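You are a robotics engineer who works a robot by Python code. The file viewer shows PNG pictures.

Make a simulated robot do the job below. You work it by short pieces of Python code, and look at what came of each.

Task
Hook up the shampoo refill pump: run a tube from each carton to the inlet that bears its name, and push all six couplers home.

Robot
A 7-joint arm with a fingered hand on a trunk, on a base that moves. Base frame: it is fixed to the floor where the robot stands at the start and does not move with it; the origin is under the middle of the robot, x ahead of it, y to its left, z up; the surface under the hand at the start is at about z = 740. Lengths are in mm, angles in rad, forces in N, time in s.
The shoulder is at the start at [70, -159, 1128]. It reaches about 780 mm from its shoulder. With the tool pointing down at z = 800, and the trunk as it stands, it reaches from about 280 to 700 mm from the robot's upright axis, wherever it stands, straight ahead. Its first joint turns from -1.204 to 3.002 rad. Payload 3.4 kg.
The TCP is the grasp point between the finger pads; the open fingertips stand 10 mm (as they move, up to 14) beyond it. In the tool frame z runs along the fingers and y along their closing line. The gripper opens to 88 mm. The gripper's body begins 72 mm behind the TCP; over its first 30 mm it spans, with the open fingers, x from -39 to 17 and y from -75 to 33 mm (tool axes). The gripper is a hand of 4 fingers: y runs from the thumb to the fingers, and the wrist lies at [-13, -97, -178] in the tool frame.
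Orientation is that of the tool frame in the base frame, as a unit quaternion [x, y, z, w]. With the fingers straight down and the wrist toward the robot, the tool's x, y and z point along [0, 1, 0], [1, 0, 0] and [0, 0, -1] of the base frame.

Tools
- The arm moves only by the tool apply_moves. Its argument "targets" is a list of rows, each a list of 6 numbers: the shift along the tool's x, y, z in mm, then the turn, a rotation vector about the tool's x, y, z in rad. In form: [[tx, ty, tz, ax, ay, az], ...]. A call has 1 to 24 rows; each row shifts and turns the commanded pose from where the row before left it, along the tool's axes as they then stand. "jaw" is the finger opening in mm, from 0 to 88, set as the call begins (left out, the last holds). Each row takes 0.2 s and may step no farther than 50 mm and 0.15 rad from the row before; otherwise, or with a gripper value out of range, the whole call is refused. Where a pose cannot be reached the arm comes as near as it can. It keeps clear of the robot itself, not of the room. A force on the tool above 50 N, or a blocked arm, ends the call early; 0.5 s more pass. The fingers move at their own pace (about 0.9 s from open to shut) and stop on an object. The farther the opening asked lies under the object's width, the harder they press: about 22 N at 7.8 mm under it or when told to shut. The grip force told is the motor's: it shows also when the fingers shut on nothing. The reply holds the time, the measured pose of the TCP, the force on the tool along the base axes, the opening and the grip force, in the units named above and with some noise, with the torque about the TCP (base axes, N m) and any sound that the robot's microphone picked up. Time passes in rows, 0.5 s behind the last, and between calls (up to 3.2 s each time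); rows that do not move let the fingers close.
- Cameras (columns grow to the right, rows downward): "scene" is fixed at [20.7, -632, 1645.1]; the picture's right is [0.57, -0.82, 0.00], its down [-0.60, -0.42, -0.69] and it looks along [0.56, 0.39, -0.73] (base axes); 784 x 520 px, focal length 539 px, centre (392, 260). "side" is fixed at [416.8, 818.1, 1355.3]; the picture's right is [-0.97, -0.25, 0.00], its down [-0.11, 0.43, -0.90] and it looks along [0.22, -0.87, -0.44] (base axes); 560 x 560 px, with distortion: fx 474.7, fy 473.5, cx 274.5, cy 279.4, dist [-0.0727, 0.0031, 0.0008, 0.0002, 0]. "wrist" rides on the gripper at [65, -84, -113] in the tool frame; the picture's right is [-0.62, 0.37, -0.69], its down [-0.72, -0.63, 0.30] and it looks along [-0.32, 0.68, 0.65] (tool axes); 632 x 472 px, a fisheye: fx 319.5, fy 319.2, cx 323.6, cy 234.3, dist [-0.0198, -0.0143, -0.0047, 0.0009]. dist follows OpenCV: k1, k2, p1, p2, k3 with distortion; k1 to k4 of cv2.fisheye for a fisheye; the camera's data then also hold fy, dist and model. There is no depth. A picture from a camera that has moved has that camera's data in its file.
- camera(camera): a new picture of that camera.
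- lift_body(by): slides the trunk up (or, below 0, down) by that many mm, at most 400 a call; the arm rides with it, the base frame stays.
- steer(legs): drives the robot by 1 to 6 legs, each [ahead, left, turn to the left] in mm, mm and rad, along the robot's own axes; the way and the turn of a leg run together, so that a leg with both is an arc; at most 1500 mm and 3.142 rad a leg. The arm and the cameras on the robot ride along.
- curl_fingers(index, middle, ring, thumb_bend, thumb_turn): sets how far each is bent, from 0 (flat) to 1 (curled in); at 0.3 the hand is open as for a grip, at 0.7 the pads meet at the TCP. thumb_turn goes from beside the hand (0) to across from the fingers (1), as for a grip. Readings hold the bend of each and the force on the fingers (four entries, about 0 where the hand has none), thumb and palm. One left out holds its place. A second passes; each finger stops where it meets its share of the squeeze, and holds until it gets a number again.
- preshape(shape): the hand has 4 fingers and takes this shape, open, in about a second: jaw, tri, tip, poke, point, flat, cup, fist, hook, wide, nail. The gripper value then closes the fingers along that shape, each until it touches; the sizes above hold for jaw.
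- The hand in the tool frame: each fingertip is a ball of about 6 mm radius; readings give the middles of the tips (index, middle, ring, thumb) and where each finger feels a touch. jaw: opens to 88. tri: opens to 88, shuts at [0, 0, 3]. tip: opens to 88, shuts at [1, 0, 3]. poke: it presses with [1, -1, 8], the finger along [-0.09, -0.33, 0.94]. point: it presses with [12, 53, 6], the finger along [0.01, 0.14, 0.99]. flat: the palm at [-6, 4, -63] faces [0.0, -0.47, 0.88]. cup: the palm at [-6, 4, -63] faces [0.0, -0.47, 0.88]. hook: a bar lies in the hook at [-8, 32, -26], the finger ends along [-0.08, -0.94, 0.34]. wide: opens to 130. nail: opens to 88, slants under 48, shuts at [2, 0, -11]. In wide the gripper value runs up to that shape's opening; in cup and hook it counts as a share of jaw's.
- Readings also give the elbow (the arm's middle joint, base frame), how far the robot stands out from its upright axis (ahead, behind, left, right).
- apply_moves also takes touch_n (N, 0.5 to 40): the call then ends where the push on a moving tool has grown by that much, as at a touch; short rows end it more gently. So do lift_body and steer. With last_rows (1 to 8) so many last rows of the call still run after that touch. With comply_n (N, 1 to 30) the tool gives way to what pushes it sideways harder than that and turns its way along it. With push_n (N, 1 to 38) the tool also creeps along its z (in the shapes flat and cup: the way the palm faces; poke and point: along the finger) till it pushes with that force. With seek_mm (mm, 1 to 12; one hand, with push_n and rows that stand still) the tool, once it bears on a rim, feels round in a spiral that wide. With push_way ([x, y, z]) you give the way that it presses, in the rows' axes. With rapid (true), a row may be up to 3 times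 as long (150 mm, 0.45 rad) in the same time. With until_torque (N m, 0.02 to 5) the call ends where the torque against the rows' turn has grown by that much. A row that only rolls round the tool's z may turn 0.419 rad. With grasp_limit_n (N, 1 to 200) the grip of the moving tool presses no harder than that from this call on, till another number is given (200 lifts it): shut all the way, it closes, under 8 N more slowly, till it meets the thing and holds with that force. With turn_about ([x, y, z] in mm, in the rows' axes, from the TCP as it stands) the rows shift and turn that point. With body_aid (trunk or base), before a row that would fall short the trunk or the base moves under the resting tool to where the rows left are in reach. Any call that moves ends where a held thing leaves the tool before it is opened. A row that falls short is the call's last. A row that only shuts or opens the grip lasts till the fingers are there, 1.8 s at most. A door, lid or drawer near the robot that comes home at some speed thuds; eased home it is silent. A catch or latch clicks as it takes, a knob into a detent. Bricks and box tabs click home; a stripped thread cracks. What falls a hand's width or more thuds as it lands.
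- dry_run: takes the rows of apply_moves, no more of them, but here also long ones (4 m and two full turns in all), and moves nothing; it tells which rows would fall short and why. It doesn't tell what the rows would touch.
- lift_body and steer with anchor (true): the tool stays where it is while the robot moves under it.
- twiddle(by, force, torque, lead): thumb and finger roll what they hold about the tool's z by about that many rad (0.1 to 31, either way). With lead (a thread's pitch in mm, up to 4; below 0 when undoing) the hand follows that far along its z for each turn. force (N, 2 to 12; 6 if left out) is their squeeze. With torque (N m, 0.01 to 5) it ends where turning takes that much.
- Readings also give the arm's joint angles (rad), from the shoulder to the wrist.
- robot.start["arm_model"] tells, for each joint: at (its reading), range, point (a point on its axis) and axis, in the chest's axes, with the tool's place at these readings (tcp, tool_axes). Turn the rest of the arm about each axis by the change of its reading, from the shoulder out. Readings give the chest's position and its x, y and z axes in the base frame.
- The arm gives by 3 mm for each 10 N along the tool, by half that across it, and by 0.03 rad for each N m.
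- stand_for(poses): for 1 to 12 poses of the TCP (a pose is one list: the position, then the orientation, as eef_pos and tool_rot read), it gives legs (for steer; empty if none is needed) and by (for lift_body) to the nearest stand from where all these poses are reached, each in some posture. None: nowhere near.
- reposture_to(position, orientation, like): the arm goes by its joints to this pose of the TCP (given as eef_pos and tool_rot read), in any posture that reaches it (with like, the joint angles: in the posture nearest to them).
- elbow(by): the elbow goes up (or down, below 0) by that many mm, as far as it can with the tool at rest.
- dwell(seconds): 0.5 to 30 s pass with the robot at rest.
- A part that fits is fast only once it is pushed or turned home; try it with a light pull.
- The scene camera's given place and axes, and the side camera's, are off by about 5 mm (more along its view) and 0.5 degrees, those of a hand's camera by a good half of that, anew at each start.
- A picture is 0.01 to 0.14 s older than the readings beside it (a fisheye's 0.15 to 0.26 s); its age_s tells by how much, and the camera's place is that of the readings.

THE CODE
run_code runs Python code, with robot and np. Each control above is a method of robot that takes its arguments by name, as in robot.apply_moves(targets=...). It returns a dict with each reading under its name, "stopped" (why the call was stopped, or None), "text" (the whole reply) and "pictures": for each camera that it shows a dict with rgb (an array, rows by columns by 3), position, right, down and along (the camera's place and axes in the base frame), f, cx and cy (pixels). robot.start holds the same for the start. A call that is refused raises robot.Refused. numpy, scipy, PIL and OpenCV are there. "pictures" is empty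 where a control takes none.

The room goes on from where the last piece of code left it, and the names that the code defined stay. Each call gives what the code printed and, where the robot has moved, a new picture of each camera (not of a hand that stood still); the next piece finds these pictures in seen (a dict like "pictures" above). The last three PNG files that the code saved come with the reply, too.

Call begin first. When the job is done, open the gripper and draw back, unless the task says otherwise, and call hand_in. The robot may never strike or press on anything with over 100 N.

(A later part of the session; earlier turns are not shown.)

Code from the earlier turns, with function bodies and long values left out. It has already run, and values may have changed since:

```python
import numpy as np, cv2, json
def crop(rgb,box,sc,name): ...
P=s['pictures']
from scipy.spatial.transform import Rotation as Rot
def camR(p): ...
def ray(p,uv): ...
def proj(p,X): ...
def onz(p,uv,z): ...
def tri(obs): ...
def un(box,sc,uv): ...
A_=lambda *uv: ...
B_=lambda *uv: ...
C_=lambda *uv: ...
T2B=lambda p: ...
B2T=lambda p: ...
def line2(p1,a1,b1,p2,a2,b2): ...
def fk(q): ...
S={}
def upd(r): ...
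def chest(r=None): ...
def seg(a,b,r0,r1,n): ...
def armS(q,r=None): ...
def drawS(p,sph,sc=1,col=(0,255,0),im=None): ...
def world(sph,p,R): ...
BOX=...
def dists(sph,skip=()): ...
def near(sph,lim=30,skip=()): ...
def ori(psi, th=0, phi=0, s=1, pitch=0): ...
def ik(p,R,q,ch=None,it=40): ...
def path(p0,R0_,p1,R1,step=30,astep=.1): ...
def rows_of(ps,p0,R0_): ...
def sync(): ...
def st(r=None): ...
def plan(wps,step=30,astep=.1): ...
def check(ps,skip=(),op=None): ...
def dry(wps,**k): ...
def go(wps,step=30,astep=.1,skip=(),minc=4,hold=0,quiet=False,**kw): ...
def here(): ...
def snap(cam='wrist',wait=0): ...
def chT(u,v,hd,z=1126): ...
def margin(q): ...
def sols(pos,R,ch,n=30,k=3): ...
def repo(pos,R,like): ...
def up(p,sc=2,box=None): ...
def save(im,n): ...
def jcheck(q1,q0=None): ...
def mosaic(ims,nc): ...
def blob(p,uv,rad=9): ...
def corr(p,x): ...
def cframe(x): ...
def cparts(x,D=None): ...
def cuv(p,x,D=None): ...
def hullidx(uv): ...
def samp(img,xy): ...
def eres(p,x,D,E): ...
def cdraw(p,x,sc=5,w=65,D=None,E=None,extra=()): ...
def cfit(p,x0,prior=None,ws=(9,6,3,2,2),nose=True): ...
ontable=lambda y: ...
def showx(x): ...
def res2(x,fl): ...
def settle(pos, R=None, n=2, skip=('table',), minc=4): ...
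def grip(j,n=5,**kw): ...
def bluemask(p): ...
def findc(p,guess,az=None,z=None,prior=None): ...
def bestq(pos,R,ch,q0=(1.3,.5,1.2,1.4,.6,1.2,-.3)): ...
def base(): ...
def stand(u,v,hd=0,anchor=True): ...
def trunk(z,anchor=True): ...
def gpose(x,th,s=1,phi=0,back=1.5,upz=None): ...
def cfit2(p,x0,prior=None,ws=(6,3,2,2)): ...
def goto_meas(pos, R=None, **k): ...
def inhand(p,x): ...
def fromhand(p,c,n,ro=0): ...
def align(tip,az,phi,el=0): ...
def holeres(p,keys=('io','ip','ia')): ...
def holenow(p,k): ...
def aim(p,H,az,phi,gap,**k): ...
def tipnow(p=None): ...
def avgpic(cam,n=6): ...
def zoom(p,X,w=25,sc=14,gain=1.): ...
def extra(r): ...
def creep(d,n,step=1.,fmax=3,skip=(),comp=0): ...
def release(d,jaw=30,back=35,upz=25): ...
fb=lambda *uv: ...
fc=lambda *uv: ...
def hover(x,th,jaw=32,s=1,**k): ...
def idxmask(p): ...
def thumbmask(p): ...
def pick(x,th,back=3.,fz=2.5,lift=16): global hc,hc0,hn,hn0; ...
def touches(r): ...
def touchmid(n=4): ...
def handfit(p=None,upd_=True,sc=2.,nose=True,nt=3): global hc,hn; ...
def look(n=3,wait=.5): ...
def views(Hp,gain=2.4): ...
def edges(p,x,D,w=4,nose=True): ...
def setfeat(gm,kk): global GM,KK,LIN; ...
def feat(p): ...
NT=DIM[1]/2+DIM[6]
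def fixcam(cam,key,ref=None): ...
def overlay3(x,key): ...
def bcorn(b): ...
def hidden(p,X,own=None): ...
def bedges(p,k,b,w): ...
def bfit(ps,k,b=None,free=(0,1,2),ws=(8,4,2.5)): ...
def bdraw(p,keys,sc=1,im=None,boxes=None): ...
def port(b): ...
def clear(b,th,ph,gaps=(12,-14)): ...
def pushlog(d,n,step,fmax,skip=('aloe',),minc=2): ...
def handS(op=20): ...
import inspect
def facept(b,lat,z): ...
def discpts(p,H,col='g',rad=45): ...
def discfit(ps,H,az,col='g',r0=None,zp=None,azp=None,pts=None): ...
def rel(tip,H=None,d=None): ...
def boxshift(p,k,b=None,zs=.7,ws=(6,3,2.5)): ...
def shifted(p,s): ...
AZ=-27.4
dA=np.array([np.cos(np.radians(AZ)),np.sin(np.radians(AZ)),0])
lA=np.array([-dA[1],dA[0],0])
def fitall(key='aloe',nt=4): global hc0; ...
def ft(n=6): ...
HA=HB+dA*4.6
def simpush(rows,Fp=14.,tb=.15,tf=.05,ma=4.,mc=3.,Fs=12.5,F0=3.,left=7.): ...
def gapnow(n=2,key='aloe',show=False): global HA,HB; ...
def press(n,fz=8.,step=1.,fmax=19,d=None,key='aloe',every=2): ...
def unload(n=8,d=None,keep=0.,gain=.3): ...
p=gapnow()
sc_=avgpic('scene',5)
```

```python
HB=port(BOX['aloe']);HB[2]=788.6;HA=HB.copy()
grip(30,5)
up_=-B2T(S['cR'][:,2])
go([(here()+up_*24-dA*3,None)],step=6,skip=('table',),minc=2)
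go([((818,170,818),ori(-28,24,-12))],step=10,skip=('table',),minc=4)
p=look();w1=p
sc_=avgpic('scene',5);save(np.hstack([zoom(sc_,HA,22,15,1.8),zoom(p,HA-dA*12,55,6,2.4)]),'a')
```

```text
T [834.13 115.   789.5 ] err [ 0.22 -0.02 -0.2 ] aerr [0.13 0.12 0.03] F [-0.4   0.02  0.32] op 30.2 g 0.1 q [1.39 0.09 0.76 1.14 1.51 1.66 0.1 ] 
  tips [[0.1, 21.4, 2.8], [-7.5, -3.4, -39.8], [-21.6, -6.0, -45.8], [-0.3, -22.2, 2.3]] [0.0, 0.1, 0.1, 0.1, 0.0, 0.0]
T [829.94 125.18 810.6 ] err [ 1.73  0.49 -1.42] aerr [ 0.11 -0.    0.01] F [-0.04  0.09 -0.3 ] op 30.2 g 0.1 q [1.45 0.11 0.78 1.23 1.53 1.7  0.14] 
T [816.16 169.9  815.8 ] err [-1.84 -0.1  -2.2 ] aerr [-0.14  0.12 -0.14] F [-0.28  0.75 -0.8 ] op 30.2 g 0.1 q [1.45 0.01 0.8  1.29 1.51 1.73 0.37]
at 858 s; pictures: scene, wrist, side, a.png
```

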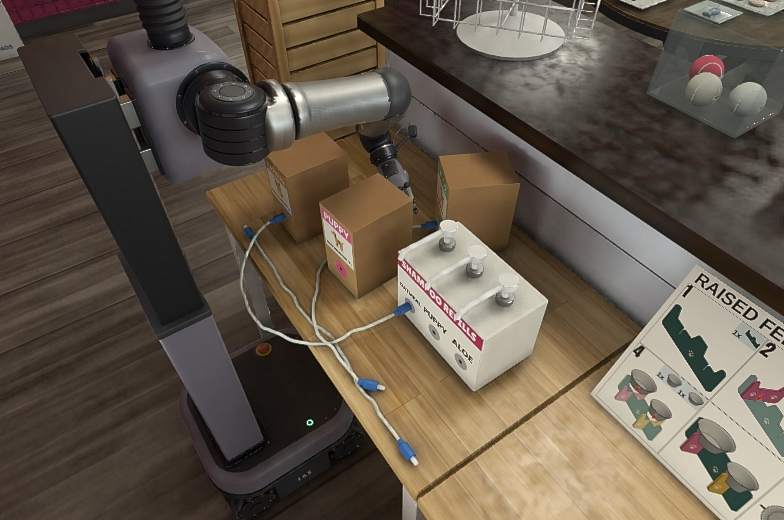

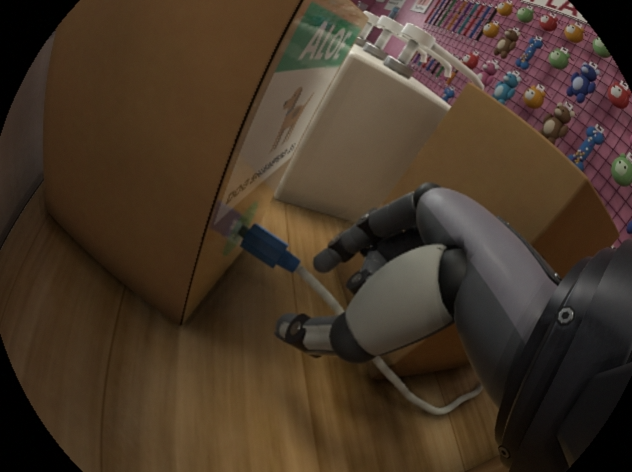

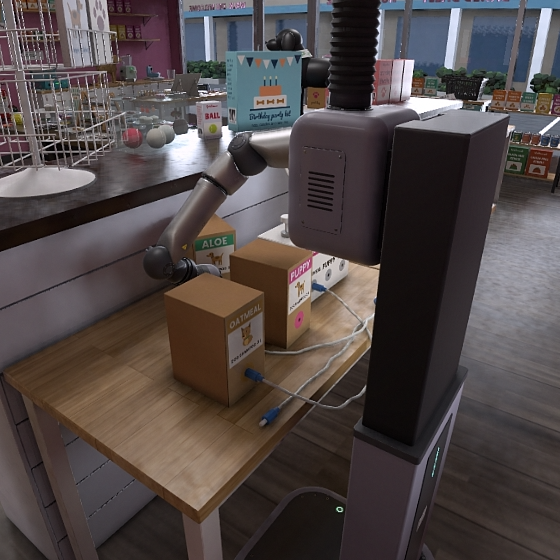

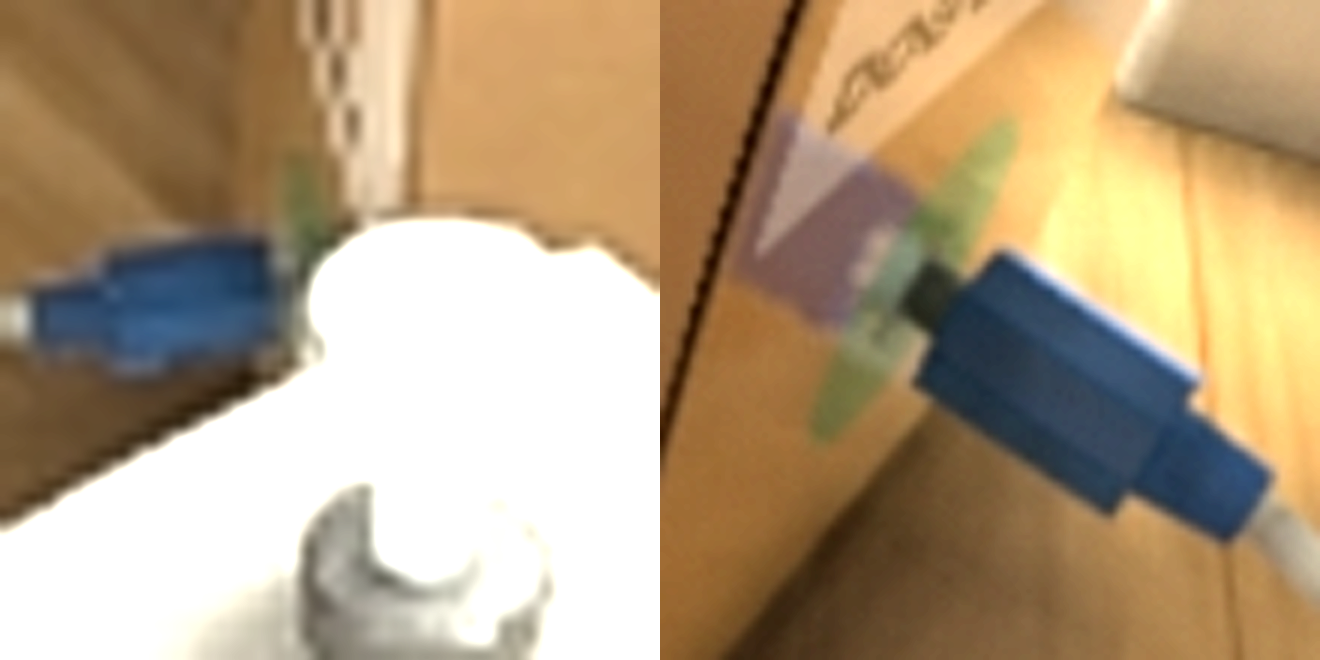

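```python
bb=bfit([w1],'aloe');Hh=port(bb);Hh[2]=788.6
s=boxshift(w1,'aloe');H=HB+s[0];print(s,H)
x0=np.r_[H-dA*(12.85+6),np.radians(AZ),0,0]
def prH(y):
    tip=y[:3]+cframe(y)[1]*(NT-8);e=tip-H;return [e@lA/.5,e[2]/.5,y[4]*10,(y[3]-np.radians(AZ))*10]
best=None
for ro in (0,15,30,45):
    x0[5]=np.radians(ro);x,E,q=cfit(w1,x0,prH,ws=(6,3,2,2),nose=False)
    if best is None or q[1]<best[2][1]: best=(x,E,q)
x,E,q=best;print(showx(x),q,'gap',(H-x[:3])@dA-12.85);xAl=x.copy()
print(type(P),list(P.keys()) if isinstance(P,dict) else len(P))
sd_=avgpic('side',3)
def crop(p,box,sc): return up(p,sc,box)
A=np.hstack([crop(P['scene'],(250,120,530,310),2),crop(sc_,(250,120,530,310),2)])
Bm=np.hstack([crop(P['side'],(140,230,420,420),2),crop(sd_,(140,230,420,420),2)])
save(np.vstack([A,Bm]),'b');save(np.clip(cdraw(w1,x,E=E)*2.,0,255).astype(np.uint8),'a')
```

```text
aloe [911.49  74.23 -27.13  74.12  56.75 740.   939.99] 53 0.3
(array([-1.77,  1.79,  1.53]), 48, np.float64(0.24)) [845.48 109.35 790.13]
[828.57 117.06 787.61 -24.07   5.74   9.96] (79, 0.19) gap 5.706649254442977
<class 'dict'> ['scene', 'wrist', 'side']
at 858 s; pictures: b.png, a.png
```

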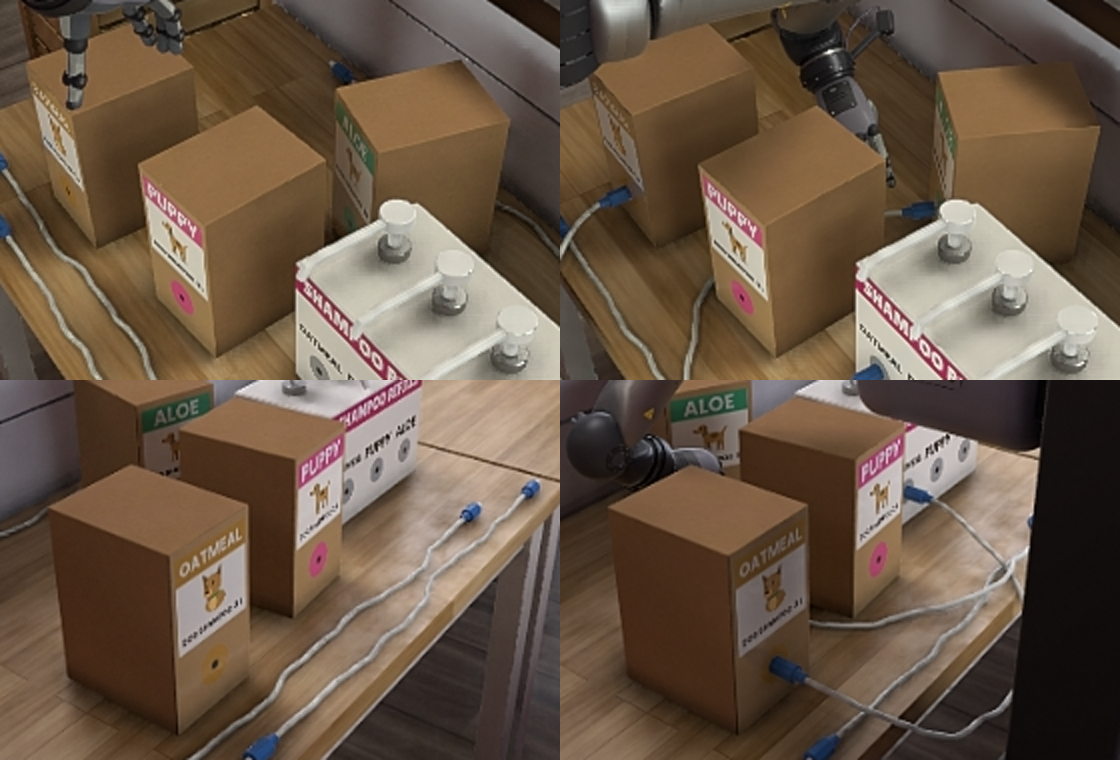

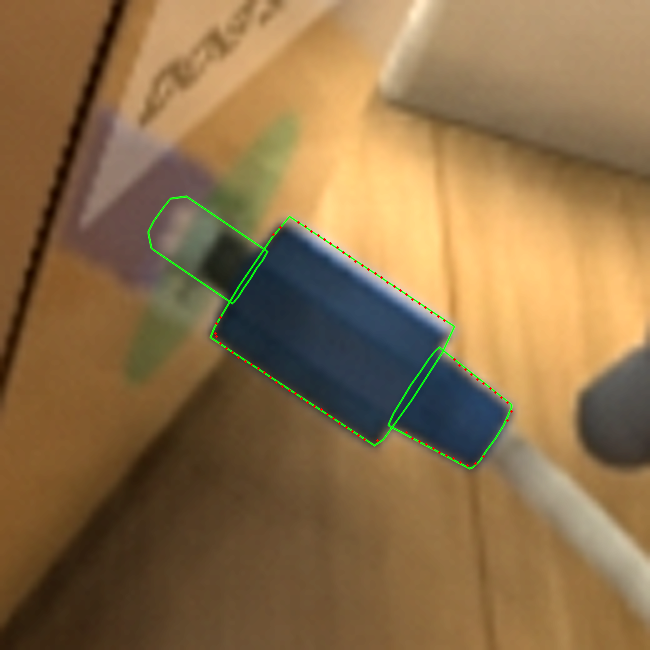

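```python
AZ=-27.4
Rg=ori(AZ,18,-14);zt=B2T(Rg[:,2])
def pinchpos(H,gap,R,back=3.,sag=.6): return H-dA*(gap+12.85+back)-[0,0,sag]-B2T(R@np.array([.5,-1.,2.]))
g=pinchpos(HB+[0,0,.8],5.7,Rg);print(g)
go([(g-zt*26+lA*15,Rg),(g-zt*22,Rg)],step=8,skip=('table',),minc=4)
p=look();s=boxshift(p,'aloe');H=HB+s[0];print(s)
x,E,q=cfit(p,np.r_[H-dA*18.55,np.radians(AZ),0.03,xAl[5]],prH,ws=(6,3,2,2),nose=False);print(showx(x),q,'gap',(H-x[:3])@dA-12.85, 'off',(x[:3]-H)@lA,x[2]-H[2])
save(np.clip(cdraw(p,x,E=E)*2.,0,255).astype(np.uint8),'a')
```

```text
[826.89 117.5  790.74]
T [823.02 125.65 810.4 ] err [-0.16  0.53 -0.64] aerr [-0.1  -0.28  0.  ] F [-0.28 -0.11  1.4 ] op 30.2 g 0.0 q [1.46 0.11 0.77 1.29 1.51 1.69 0.22] 
(array([ 2.24,  5.57, 18.16]), 47, np.float64(0.37))
numpy/_core/_methods.py:222: RuntimeWarning: Degrees of freedom <= 0 for slice
  ret = _var(a, axis=axis, dtype=dtype, out=out, ddof=ddof,
numpy/_core/_methods.py:180: RuntimeWarning: invalid value encountered in divide
  arrmean = um.true_divide(arrmean, div, out=arrmean,
numpy/_core/_methods.py:214: RuntimeWarning: invalid value encountered in scalar divide
  ret = ret.dtype.type(ret / rcount)
[831.4  122.51 806.76 -27.4    0.    11.82] (0, nan) gap 7.514286705216081 off 4.619425947291144e-08 -4.120067842450226e-08
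at 862 s; pictures: scene, wrist, side, a.png
```

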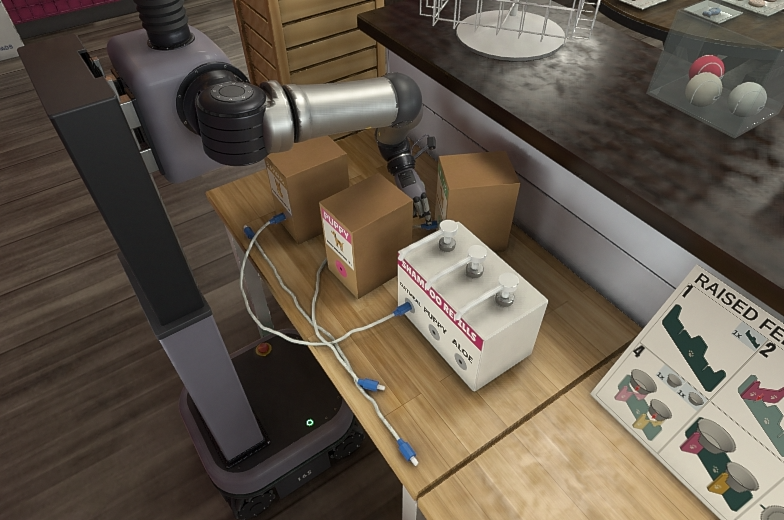

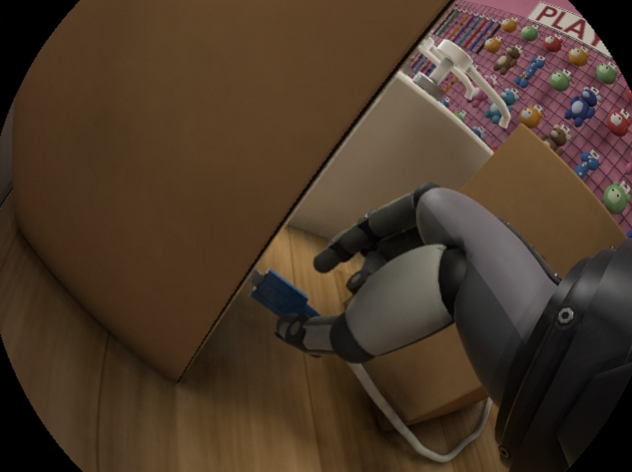

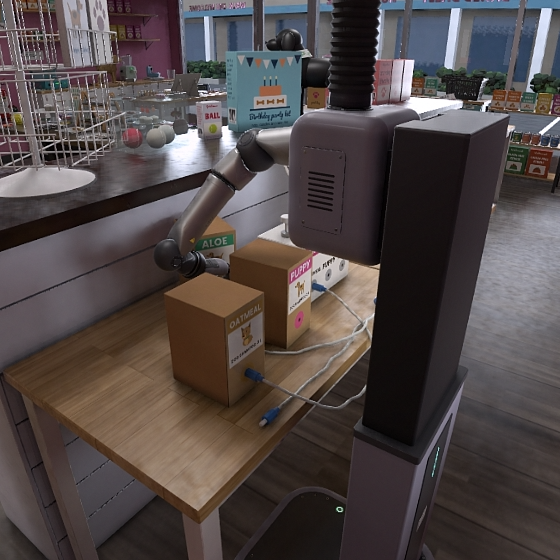

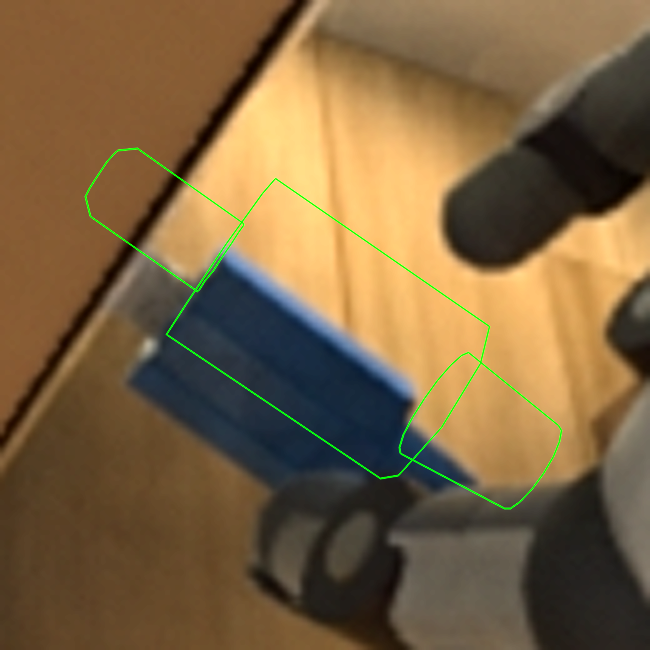

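```python
bb=bfit([p],'aloe');H=port(bb);H[2]=789.;print(H)
x,E,q=cfit(p,np.r_[H-dA*18.55-[0,0,1],np.radians(AZ),0.03,xAl[5]],prH,ws=(8,5,3,2),nose=False);print(showx(x),q,'gap',(H-x[:3])@dA-12.85, 'off',(x[:3]-H)@lA,x[2]-H[2])
save(np.hstack([np.clip(cdraw(p,x,E=E)*2.,0,255).astype(np.uint8)[:472],bdraw(p,['aloe'],boxes={'aloe':bb})]),'a')
print(B2T(p['tp']),here())
```

```text
aloe [912.12  73.07 -27.24  74.12  56.75 740.   939.99] 55 0.54
[846.22 107.   789.  ]
[828.26 116.39 788.48 -27.97   2.39  16.94] (72, 0.12) gap 7.4194329199634925 off 0.07249896839867577 -0.5212066306796714
[821.68 127.39 811.33] [823.18 125.12 811.04]
at 862 s; pictures: a.png
```

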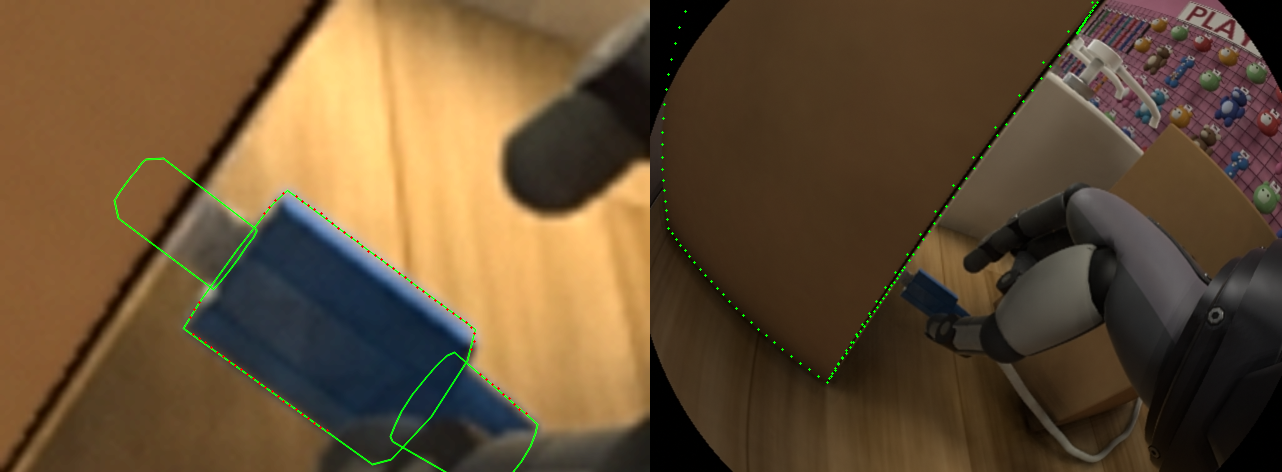

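```python
BOX['aloe']=bb;HB=H.copy();HA=H.copy();xAl=x.copy()
g=x[:3]-dA*2.5-B2T(Rg@np.array([.5,-1.,1.8]))
go([(here()+g-B2T(p['tp']),Rg)],step=5,skip=('table',),minc=2,hold=2)
grip(0,8)
unload(4);ft(3)
p=gapnow()
save(zoom(p,HA-dA*20,55,8,2.8),'a')
```

```text
T [826.41 118.7  788.8 ] err [ 0.06  3.48 -1.14] aerr [-0.21 -0.16 -0.03] F [-0.11  0.21 -0.06] op 30.2 g 0.0 q [1.41 0.1  0.75 1.21 1.49 1.65 0.19] 
T [826.7 117.1 786.2] err [ 0.35  1.88 -3.74] aerr [ 0.26 -0.05  0.04] F [-1.06  0.69  0.04] op 8.1 g 21.9 q [1.4  0.1  0.75 1.21 1.49 1.65 0.19] ['touch: [[1.6, 8.8, -1.2], -, -, [0.3, -7.8, -0.7]]']
  tips [[1.3, 7.7, 3.0], [-7.9, -2.4, -50.1], [-21.4, -4.4, -54.5], [-1.0, -10.7, 2.3]] [17.7, 0.0, 0.0, 0.1, 19.3, 0.0]
0 [826.73 117.   786.3 ] F [-2.4  0.2  0.4] 22.2 [1.3, 7.7, 3.0] [-1.0, -10.7, 2.3] []
1 [826.83 117.04 786.3 ] F [-2.1  0.1 -0.1] 22.7 [1.3, 7.7, 3.0] [-1.0, -10.7, 2.3] []
2 [824.39 117.83 787.4 ] F [-1.1  0.5 -0.6] 19.0 [2.4, 8.9, 3.1] [0.6, -11.5, 1.6] []
3 [824.33 117.7  787.  ] F [-1.7  0.4 -5.4] 22.3 [1.3, 7.9, 2.0] [0.1, -11.1, 1.7] []
F along,left,up [-1.98  0.37 -5.57] T (N mm) [-4.85 44.58  3.33] +- [ 9. 12. 14.] g 22.4 [18.2, 0.1, 0.1, 0.0, 20.7, 0.0]
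carton [912.7  74.7 -27.4] moved 39.2 tcp->face 24.07 blue xmax 346.4 F [-2.1  0.4 -5.1] g 21.8
at 874 s; pictures: scene, wrist, side, a.png
```

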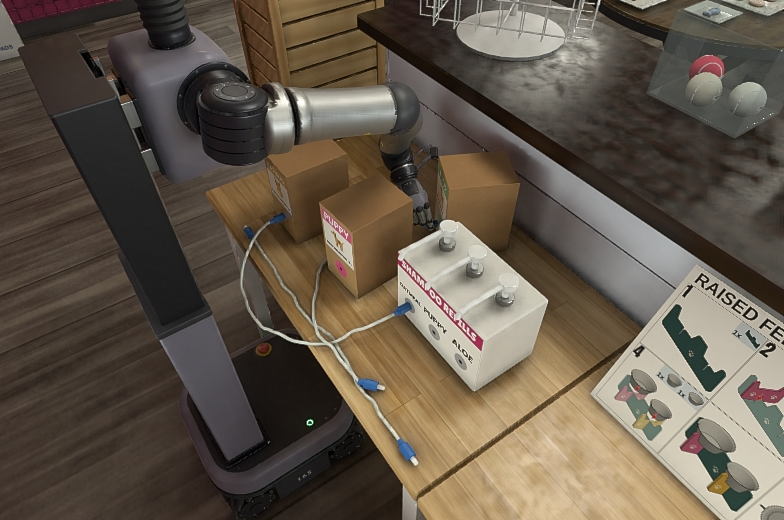

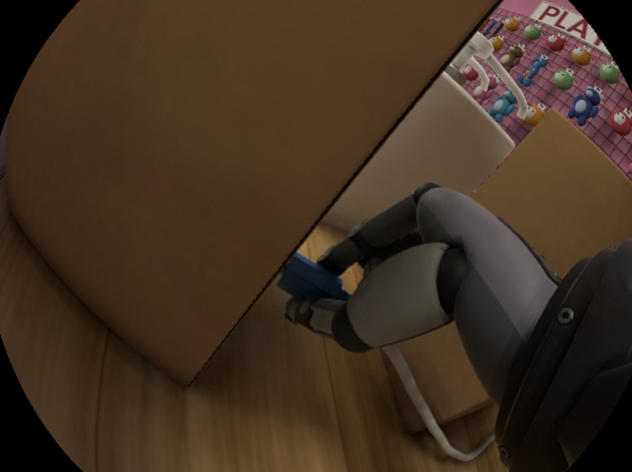

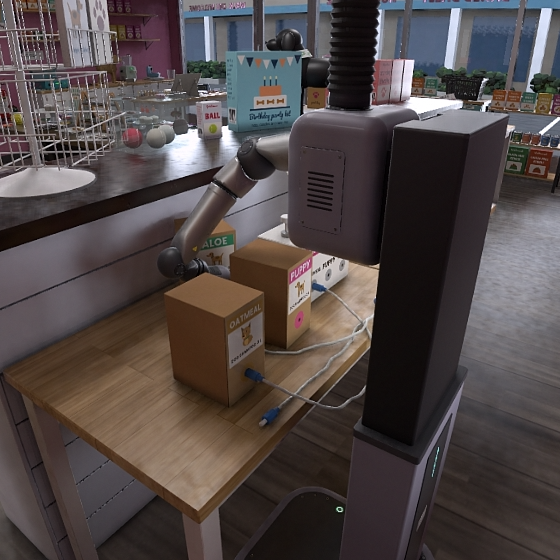

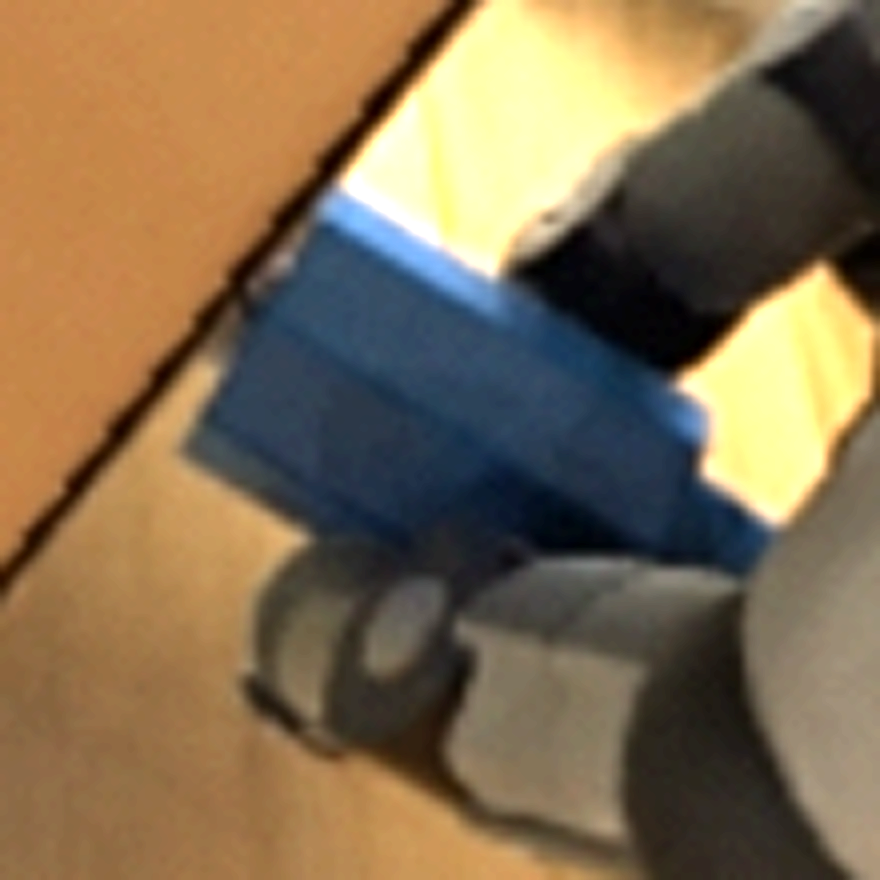

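```python
grip(28,5)
go([(here()+[0,0,2.8]-dA*.3,None)],hold=3,skip=('table',),minc=2)
p=look();bb=bfit([p],'aloe');H=port(bb);H[2]=789.
x,E,q=cfit(p,np.r_[H-dA*19.9-[0,0,.5],np.radians(AZ),0.0,xAl[5]],prH,ws=(8,5,3,2),nose=False);print(showx(x),q,'gap',(H-x[:3])@dA-12.85,'inhand',inhand(p,x))
save(np.clip(cdraw(p,x,E=E)*2.,0,255).astype(np.uint8),'a')
```

```text
T [825.01 118.17 787.1 ] err [ 0.36  1.74 -2.75] aerr [-0.1  -0.17 -0.02] F [-0.5   0.29 -0.57] op 28.9 g 0.3 q [1.4  0.1  0.75 1.21 1.49 1.65 0.19] 
  tips [[-0.3, 19.9, 3.0], [-7.6, -2.6, -40.0], [-20.7, -5.9, -46.0], [0.0, -21.0, 1.9]] [0.0, 0.0, 0.0, 0.0, 0.0, 0.1]
T [824.09 119.74 791.1 ] err [-0.29  3.17 -1.55] aerr [-0.1  -0.17 -0.02] F [-0.09 -0.    0.16] op 28.9 g 0.1 q [1.42 0.11 0.75 1.23 1.5  1.65 0.2 ] 
aloe [912.83  72.71 -27.67  74.12  56.75 740.   939.99] 24 0.08
[828.97 116.29 789.06 -27.28   2.53   8.39] (72, 0.26) gap 7.536783544965912 inhand (array([ 3.81, -1.68,  4.24]), array([0.96, 0.01, 0.27]))
at 879 s; pictures: scene, wrist, side, a.png
```

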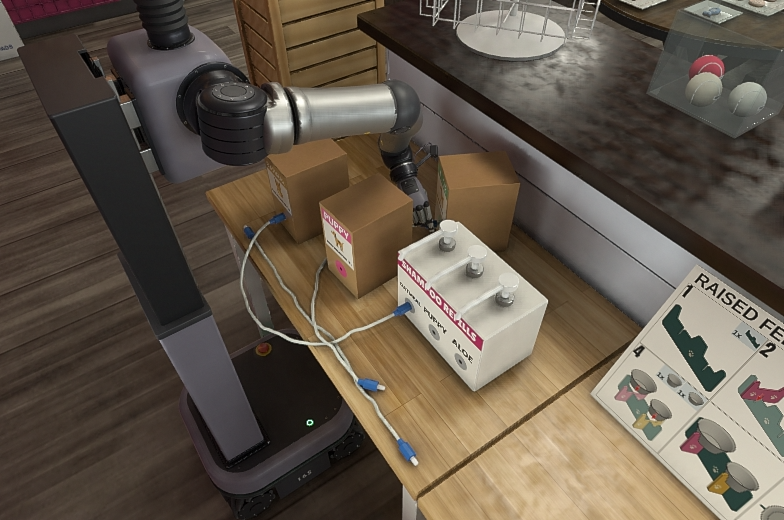

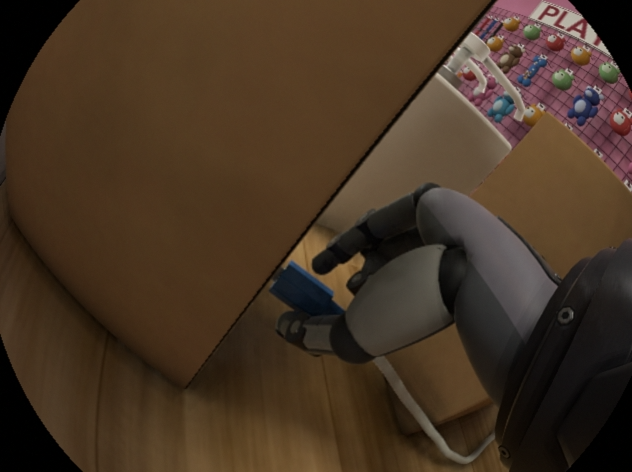

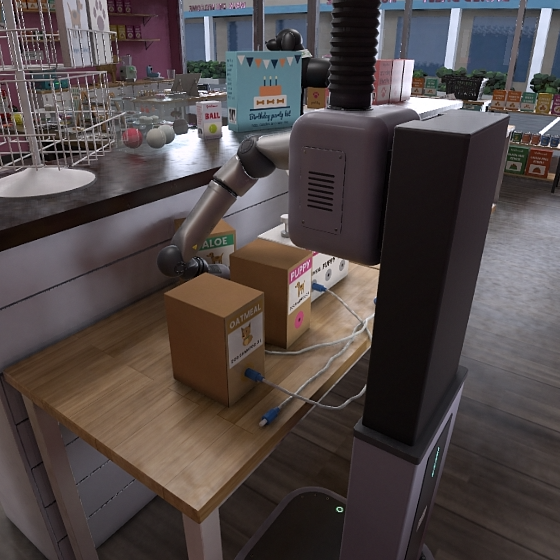

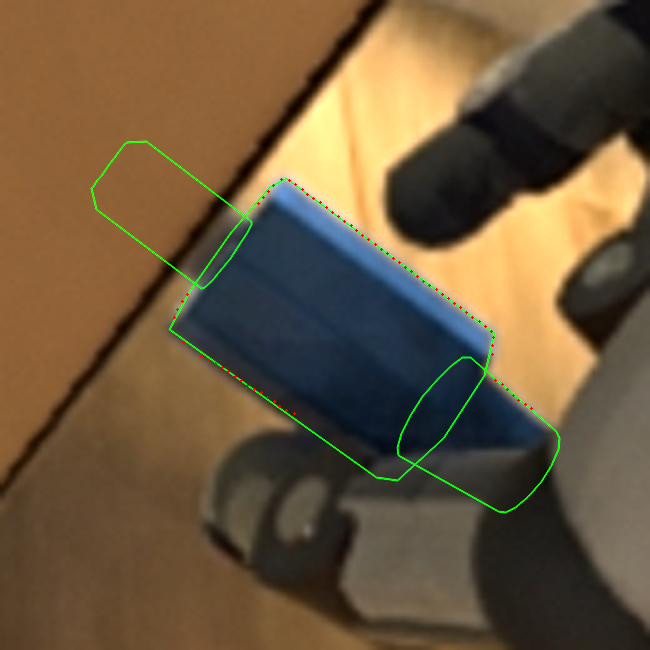

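```python
go([(here()-[0,0,.8],None)],hold=2,skip=('table',),minc=2,quiet=True)
grip(0,8)
def Fl(d=None):
    d=dA if d is None else d;l=np.array([-d[1],d[0],0]);F=B2T(S['r']['mean force']);return np.array([-F@d,F@l,F[2]])
def servo(target,n=6,gain=(.45,.3,.3),mx=1.2,tol=.7,d=None,tag=''):
    # target: (push, force on tool to the left, force on tool upward)
    d=dA if d is None else d;l=np.array([-d[1],d[0],0])
    for i in range(n):
        e=np.array(target)-Fl(d)
        if np.abs(e).max()<tol: break
        m=np.clip(e*gain,-mx,mx)
        ps=[(S['cp']+T2B(d*m[0]-l*m[1]-np.array([0,0,m[2]])),S['cR'])]*4
        r=upd(robot.apply_moves(targets=rows_of(ps,S['cp'],S['cR'])));S['cp']=ps[0][0]
        ex=extra(r);q=B2T(S['p'])-HB
        print(tag,i,'tcp',np.round([q@d,q@l,q[2]],1),'F',np.round(Fl(d),1),r['grasp_force'],r['fingertips'][0],r['fingertips'][3],ex)
        if ex: return True
    return False
done=servo((9,0,0),8)
gapnow(1)
for t in ((9.5,0,-3),(9.5,3,0),(9.5,-3,0),(9.5,0,0)):
    if done: break
    done=servo(t,4,tag=str(t));gapnow(1)
```

```text
T [822.27 116.92 790.7 ] err [-2.11  0.35 -1.15] aerr [-0.1  -0.17 -0.02] F [-0.31 -0.56 -0.02] op 9.6 g 22.4 q [1.42 0.11 0.75 1.24 1.49 1.65 0.2 ] ['touch: [[1.6, 5.1, 1.1], -, -, [-0.4, -11.5, 1.3]]']
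  tips [[0.7, 6.7, 2.4], [-7.8, -1.7, -49.1], [-20.9, -4.4, -55.5], [0.6, -15.1, 1.8]] [18.1, 0.0, 0.1, 0.0, 18.5, 0.1]
 0 tcp [-25.6  -2.    1.5] F [ 1.9 -1.8  0.1] 22.0 [0.7, 6.7, 2.4] [0.6, -15.1, 1.8] []
 1 tcp [-25.5  -2.    1.3] F [ 3.3 -0.6  0.1] 21.9 [0.7, 6.7, 2.4] [0.6, -15.1, 1.8] []
 2 tcp [-24.   -1.3   0.3] F [ 5.3 -0.4 -0.1] 21.9 [0.7, 6.7, 2.4] [-0.4, -14.9, 1.3] []
 3 tcp [-23.5  -1.6   0.6] F [ 6.7 -0.   0. ] 22.0 [0.7, 6.7, 2.4] [-0.4, -14.9, 1.3] []
 4 tcp [-23.5  -1.4   0.7] F [ 7.9 -0.9 -0.1] 22.5 [0.7, 6.7, 2.4] [-0.8, -13.7, 2.5] []
 5 tcp [-23.3  -1.4   0.6] F [ 8.8 -0.1  0.4] 21.9 [0.7, 6.7, 2.4] [-0.8, -13.7, 2.5] []
carton [912.1  73.9 -27.6] moved 38.9 tcp->face 23.27 blue xmax 343.2 F [-9.4  0.4 -0.1] g 21.6
(9.5, 0, -3) 0 tcp [-23.4  -1.4   0.6] F [ 9.1  0.2 -0.2] 21.8 [0.7, 6.7, 2.4] [-0.8, -13.7, 2.5] []
(9.5, 0, -3) 1 tcp [-22.9  -2.3   1.7] F [ 9.5  0.4 -1.6] 21.6 [0.7, 6.7, 2.4] [-0.1, -14.5, 1.9] []
(9.5, 0, -3) 2 tcp [-22.9  -2.3   1.8] F [ 9.7  0.8 -2.2] 22.0 [0.7, 6.7, 2.4] [-0.1, -14.5, 1.9] []
(9.5, 0, -3) 3 tcp [-22.8  -2.3   2.1] F [ 9.8  0.6 -3.6] 22.0 [0.7, 6.7, 2.4] [-0.1, -14.5, 1.9] []
carton [912.4  74.3 -27.5] moved 39.0 tcp->face 23.39 blue xmax 343.2 F [-10.1   0.3  -3.6] g 22.1
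(9.5, 3, 0) 0 tcp [-23.1  -2.3   1.8] F [10.2  0.5 -1.1] 21.7 [0.7, 6.7, 2.4] [-0.1, -14.5, 1.9] []
(9.5, 3, 0) 1 tcp [-23.   -2.2   1.8] F [10.1  0.6 -0.7] 22.2 [0.7, 6.7, 2.4] [-0.1, -14.5, 1.9] []
(9.5, 3, 0) 2 tcp [-23.1  -2.4   1.6] F [10.3  1.7  0.4] 22.4 [0.7, 6.7, 2.4] [-0.1, -14.5, 1.9] []
(9.5, 3, 0) 3 tcp [-23.4  -2.5   1.5] F [8.6 2.2 0.1] 21.9 [0.7, 6.7, 2.4] [-0.1, -14.5, 1.9] []
carton [912.3  74.1 -27.5] moved 39.1 tcp->face 23.95 blue xmax 341.7 F [-8.6  2.1  0.4] g 21.8
(9.5, -3, 0) 0 tcp [-23.2  -2.3   1.4] F [ 9.3  1.2 -0.1] 22.7 [0.7, 6.7, 2.4] [-0.1, -14.5, 1.9] []
(9.5, -3, 0) 1 tcp [-23.1  -1.8   1.3] F [ 9.8 -0.7  0.4] 21.9 [0.7, 6.7, 2.4] [-0.1, -14.5, 1.9] []
(9.5, -3, 0) 2 tcp [-23.1  -1.8   1.3] F [ 9.8 -0.8  0.1] 21.4 [0.7, 6.7, 2.4] [0.7, -14.7, 2.0] []
(9.5, -3, 0) 3 tcp [-23.7  -1.7   1.7] F [ 8.4 -1.6 -1.4] 21.7 [0.7, 6.7, 2.4] [0.7, -14.7, 2.0] []
carton [912.2  74.3 -27.5] moved 38.9 tcp->face 23.9 blue xmax 342.2 F [-8.5 -1.7 -1.8] g 22.1
(9.5, 0, 0) 0 tcp [-23.6  -1.5   1.5] F [ 9.5 -1.6 -0.1] 22.2 [0.7, 6.7, 2.4] [0.9, -13.2, 1.6] []
(9.5, 0, 0) 1 tcp [-23.6  -1.7   1.4] F [9.3 0.  0. ] 22.0 [0.7, 6.7, 2.4] [0.6, -14.7, 1.7] []
carton [912.1  74.3 -27.7] moved 38.8 tcp->face 23.55 blue xmax 338.0 F [-9.3 -0.1 -0.1] g 21.8
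at 904 s; pictures: scene, wrist, side
```

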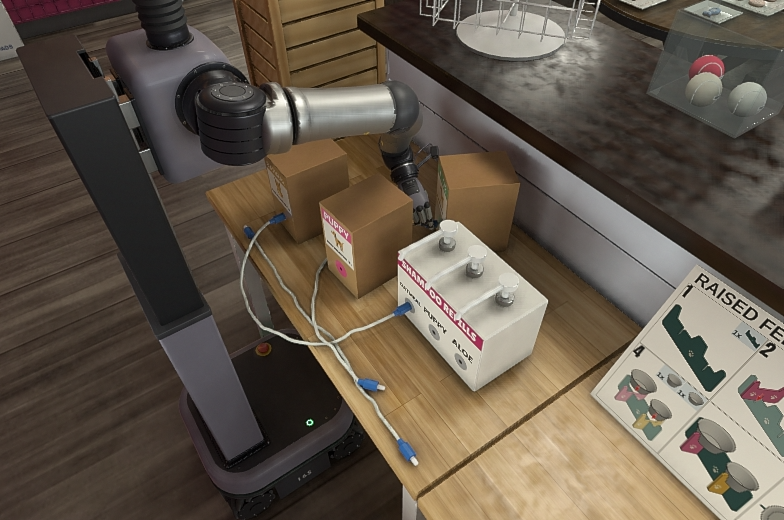

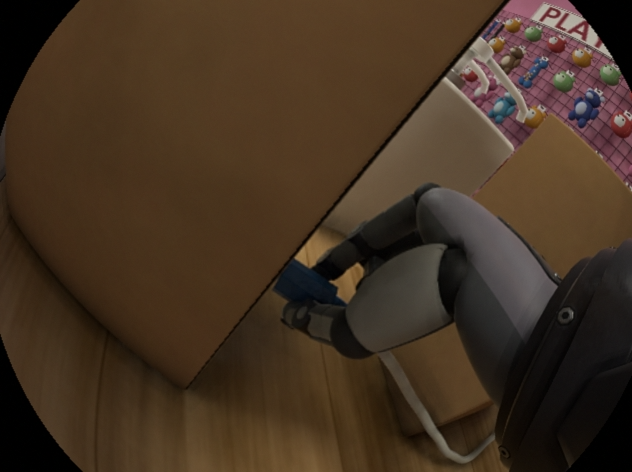

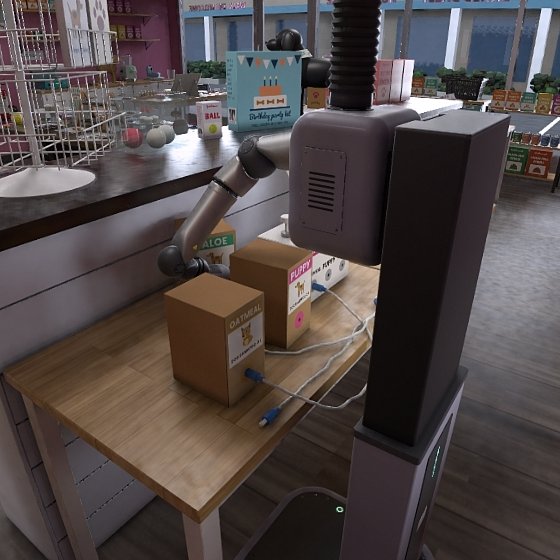

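```python
def twist(deg,d=None,pt=(0,-4,2)):
    d=dA if d is None else d
    c=S['cp']+S['cR']@np.array(pt,float);ps=[];n=max(1,int(abs(deg)/3))
    for i in range(1,n+1):
        Q=Rot.from_rotvec(T2B(d)*np.radians(deg*i/n)).as_matrix();ps.append((c+Q@(S['cp']-c),Q@S['cR']))
    m,we,q=check([(S['p']+(ps[-1][0]-S['cp']),ps[-1][1])],('table',));assert all(v[0]>2 for v in m.values()),m
    ps+=[ps[-1]]*3
    r=upd(robot.apply_moves(targets=rows_of(ps,S['cp'],S['cR'])));S['cp'],S['cR']=ps[-1]
    print('twist',deg,'F',np.round(Fl(d),1),'T',round(B2T(r['torque'])@d*1000),r['grasp_force'],r['fingertips'][0],r['fingertips'][3],extra(r),m)
    return bool(extra(r))
done=servo((11,0,1),4)
for a in (-6,12,-12,6):
    if done: break
    done=twist(a) or servo((11,0,1),3);gapnow(1)
```

```text
0 tcp [-23.6  -1.7   1.4] F [ 9.7 -0.  -0.1] 21.8 [0.7, 6.7, 2.4] [0.6, -14.7, 1.7] []
 1 tcp [-23.3  -1.8   1.4] F [10.9  0.4 -0.1] 21.6 [0.7, 6.7, 2.4] [0.1, -14.5, 1.3] []
 2 tcp [-23.4  -2.1  -0.8] F [10.7  0.  -0.1] 22.2 [0.7, 6.7, 2.4] [-0.1, -14.4, 2.3] []
 3 tcp [-23.4  -2.1  -0.9] F [10.6  0.3 -0.2] 22.0 [0.7, 6.7, 2.4] [-0.1, -14.4, 2.3] []
twist -6 F [ 9.6 -0.6 -0.2] T -2 22.2 [0.7, 6.7, 2.4] [-0.1, -14.4, 2.3] [] {'aloe': (15.6, 26)}
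 0 tcp [-21.1  -2.3   0.3] F [10.5 -1.  -0.5] 22.2 [0.7, 6.7, 2.4] [-0.1, -14.4, 2.3] []
 1 tcp [-20.5  -0.9  -0.1] F [ 9.9 -1.3 -0. ] 21.9 [0.7, 6.7, 2.4] [-0.1, -14.4, 2.3] []
 2 tcp [-20.4  -1.1   0.1] F [10.  -0.3  0.1] 21.8 [0.7, 6.7, 2.4] [-0.1, -14.4, 2.3] []
carton [913.3  76.3 -27.6] moved 39.2 tcp->face 21.38 blue xmax 343.7 F [-10.3  -0.3   0.4] g 21.5
twist 12 F [ 8.7  0.9 -0.2] T -29 21.9 [0.7, 6.7, 2.4] [-0.1, -14.4, 2.3] [] {'aloe': (12.7, 26)}
 0 tcp [-19.5  -2.   -1.5] F [9.6 1.1 0. ] 22.1 [0.7, 6.7, 2.4] [-0.1, -14.4, 2.3] []
 1 tcp [-20.2  -0.8  -1.1] F [10.1  0.4 -0.3] 22.1 [0.7, 6.7, 2.4] [0.3, -13.8, 2.2] []
 2 tcp [-19.6  -1.4  -2.3] F [10.2  0.3  0.4] 21.9 [0.7, 6.7, 2.4] [0.3, -13.8, 2.2] []
carton [913.7  74.7 -27.6] moved 40.2 tcp->face 20.08 blue xmax 341.6 F [-9.9  1.2  0.1] g 22.2
twist -12 F [ 8.3 -1.1 -0.3] T -16 22.0 [0.7, 6.7, 2.4] [0.8, -12.9, 1.3] ['heard: snap'] {'aloe': (13.1, 26)}
carton [912.6  73.  -27.6] moved 39.7 tcp->face 17.9 blue xmax 343.7 F [-8.4 -1.  -0.1] g 21.7
at 918 s; pictures: scene, wrist, side
```

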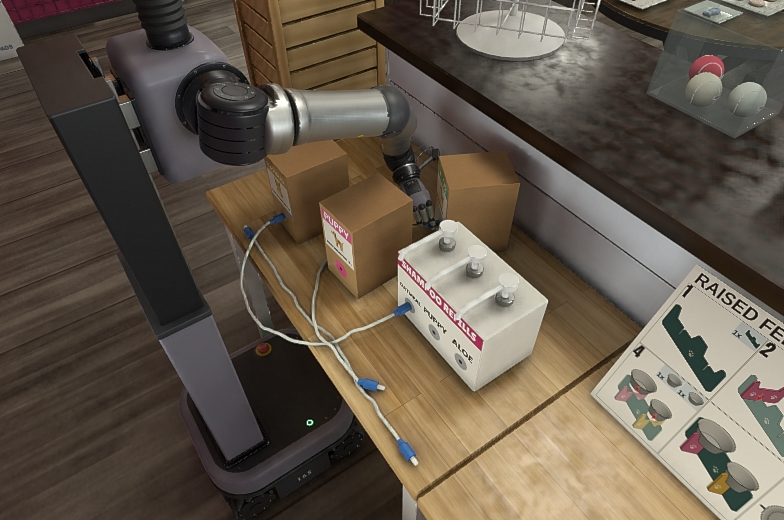

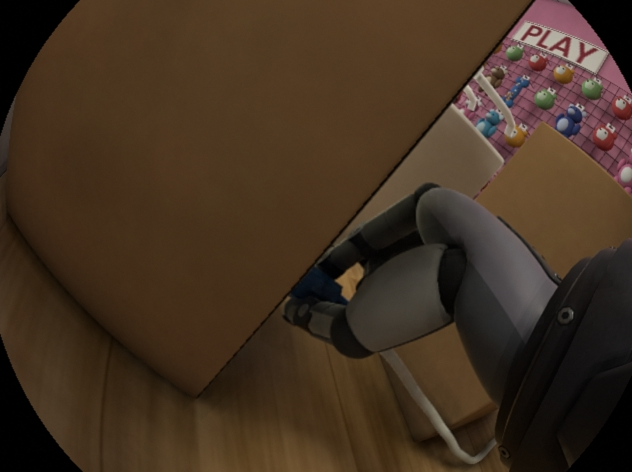

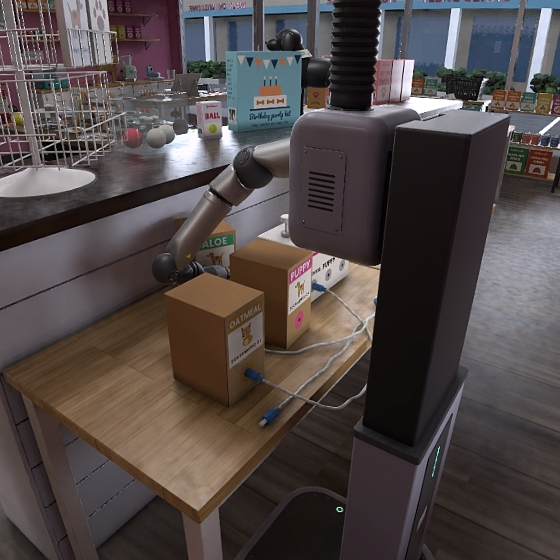

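```python
servo((10.5,0,0),3);twist(6);servo((10.5,0,0),2);gapnow(1)
servo((0,0,0),8,mx=2.);gapnow(1)
servo((-6,0,0),6,mx=1.5);gapnow(1)
servo((0,0,0),6,mx=1.5);gapnow(1)
```

```text
0 tcp [-16.7  -1.5  -1.7] F [ 9.  -0.6 -0.2] 21.7 [0.7, 6.7, 2.4] [0.8, -12.9, 1.3] []
 1 tcp [-16.5  -1.7  -1.7] F [ 9.8 -0.2 -0.2] 21.5 [0.7, 6.7, 2.4] [0.1, -13.1, 1.5] []
 2 tcp [-15.8  -2.4  -2.4] F [10.3  0.2  0. ] 21.8 [0.7, 6.7, 2.4] [0.1, -13.1, 1.5] []
twist 6 F [7.9 0.7 0.1] T -84 22.1 [0.7, 6.7, 2.4] [0.1, -13.1, 1.5] [] {'aloe': (9.0, 26)}
 0 tcp [-15.5  -2.1  -2.7] F [ 9.3 -0.  -0.2] 21.7 [0.7, 6.7, 2.4] [0.1, -13.1, 1.5] []
 1 tcp [-15.6  -2.1  -2.7] F [9.3 0.1 0. ] 22.0 [0.7, 6.7, 2.4] [0.1, -13.1, 1.5] []
carton [912.6  74.2 -27.5] moved 39.3 tcp->face 16.61 blue xmax 343.8 F [-9.7  0.5  0.3] g 22.2
 0 tcp [-16.   -2.2  -2.8] F [ 7.5  0.4 -0.4] 22.1 [0.7, 6.7, 2.4] [0.1, -13.1, 1.5] []
 1 tcp [-16.4  -2.2  -2.8] F [4.9 0.4 0.3] 22.1 [0.7, 6.7, 2.4] [0.3, -12.9, 1.3] []
 2 tcp [-16.9  -2.1  -1.8] F [ 2.1 -1.4 -0.3] 21.9 [0.7, 6.7, 2.4] [0.3, -12.9, 1.3] []
 3 tcp [-17.   -2.3  -1.9] F [ 1.4 -0.3  0. ] 21.9 [0.7, 6.7, 2.4] [0.3, -12.9, 1.3] []
 4 tcp [-17.1  -3.2  -1.7] F [-0.2 -0.3 -0.1] 22.2 [1.5, 6.2, 3.4] [0.8, -13.4, 1.6] []
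carton [912.4  74.3 -27.5] moved 39.0 tcp->face 18.12 blue xmax 340.3 F [ 1.6 -0.8  0.1] g 21.5
 0 tcp [-17.2  -2.9  -1.5] F [-3.6 -0.2  0.1] 21.9 [1.5, 6.2, 3.4] [1.1, -13.3, 2.0] []
 1 tcp [-17.2  -2.9  -1. ] F [-4.3 -0.1  0. ] 22.2 [1.5, 6.2, 3.4] [1.1, -13.3, 2.0] []
 2 tcp [-17.6  -3.2  -1. ] F [-6.1  0.8 -0.3] 22.4 [1.5, 6.2, 3.4] [1.1, -13.3, 2.0] []
 3 tcp [-17.6  -3.1  -1. ] F [-6.6  0.4  0.1] 22.4 [1.5, 6.2, 3.4] [1.1, -13.3, 2.0] []
carton [912.9  75.  -27.6] moved 39.3 tcp->face 19.56 blue xmax 337.9 F [6.5 0.7 0.2] g 22.1
 0 tcp [-17.3  -1.9  -1.9] F [-5.   0.2 -0. ] 22.4 [1.5, 6.2, 3.4] [1.1, -13.3, 2.0] []
 1 tcp [-16.9  -1.6  -1.9] F [-3.1 -1.4 -0.4] 21.8 [1.5, 6.2, 3.4] [1.7, -13.0, 2.2] []
 2 tcp [-17.6  -2.   -1.5] F [-0.3 -0.2 -0.1] 21.7 [1.5, 6.2, 3.4] [-0.2, -13.0, 2.7] []
carton [912.5  74.4 -27.7] moved 39.1 tcp->face 17.52 blue xmax 341.6 F [-0.1 -0.4  0.1] g 22.4
at 938 s; pictures: scene, wrist, side
```

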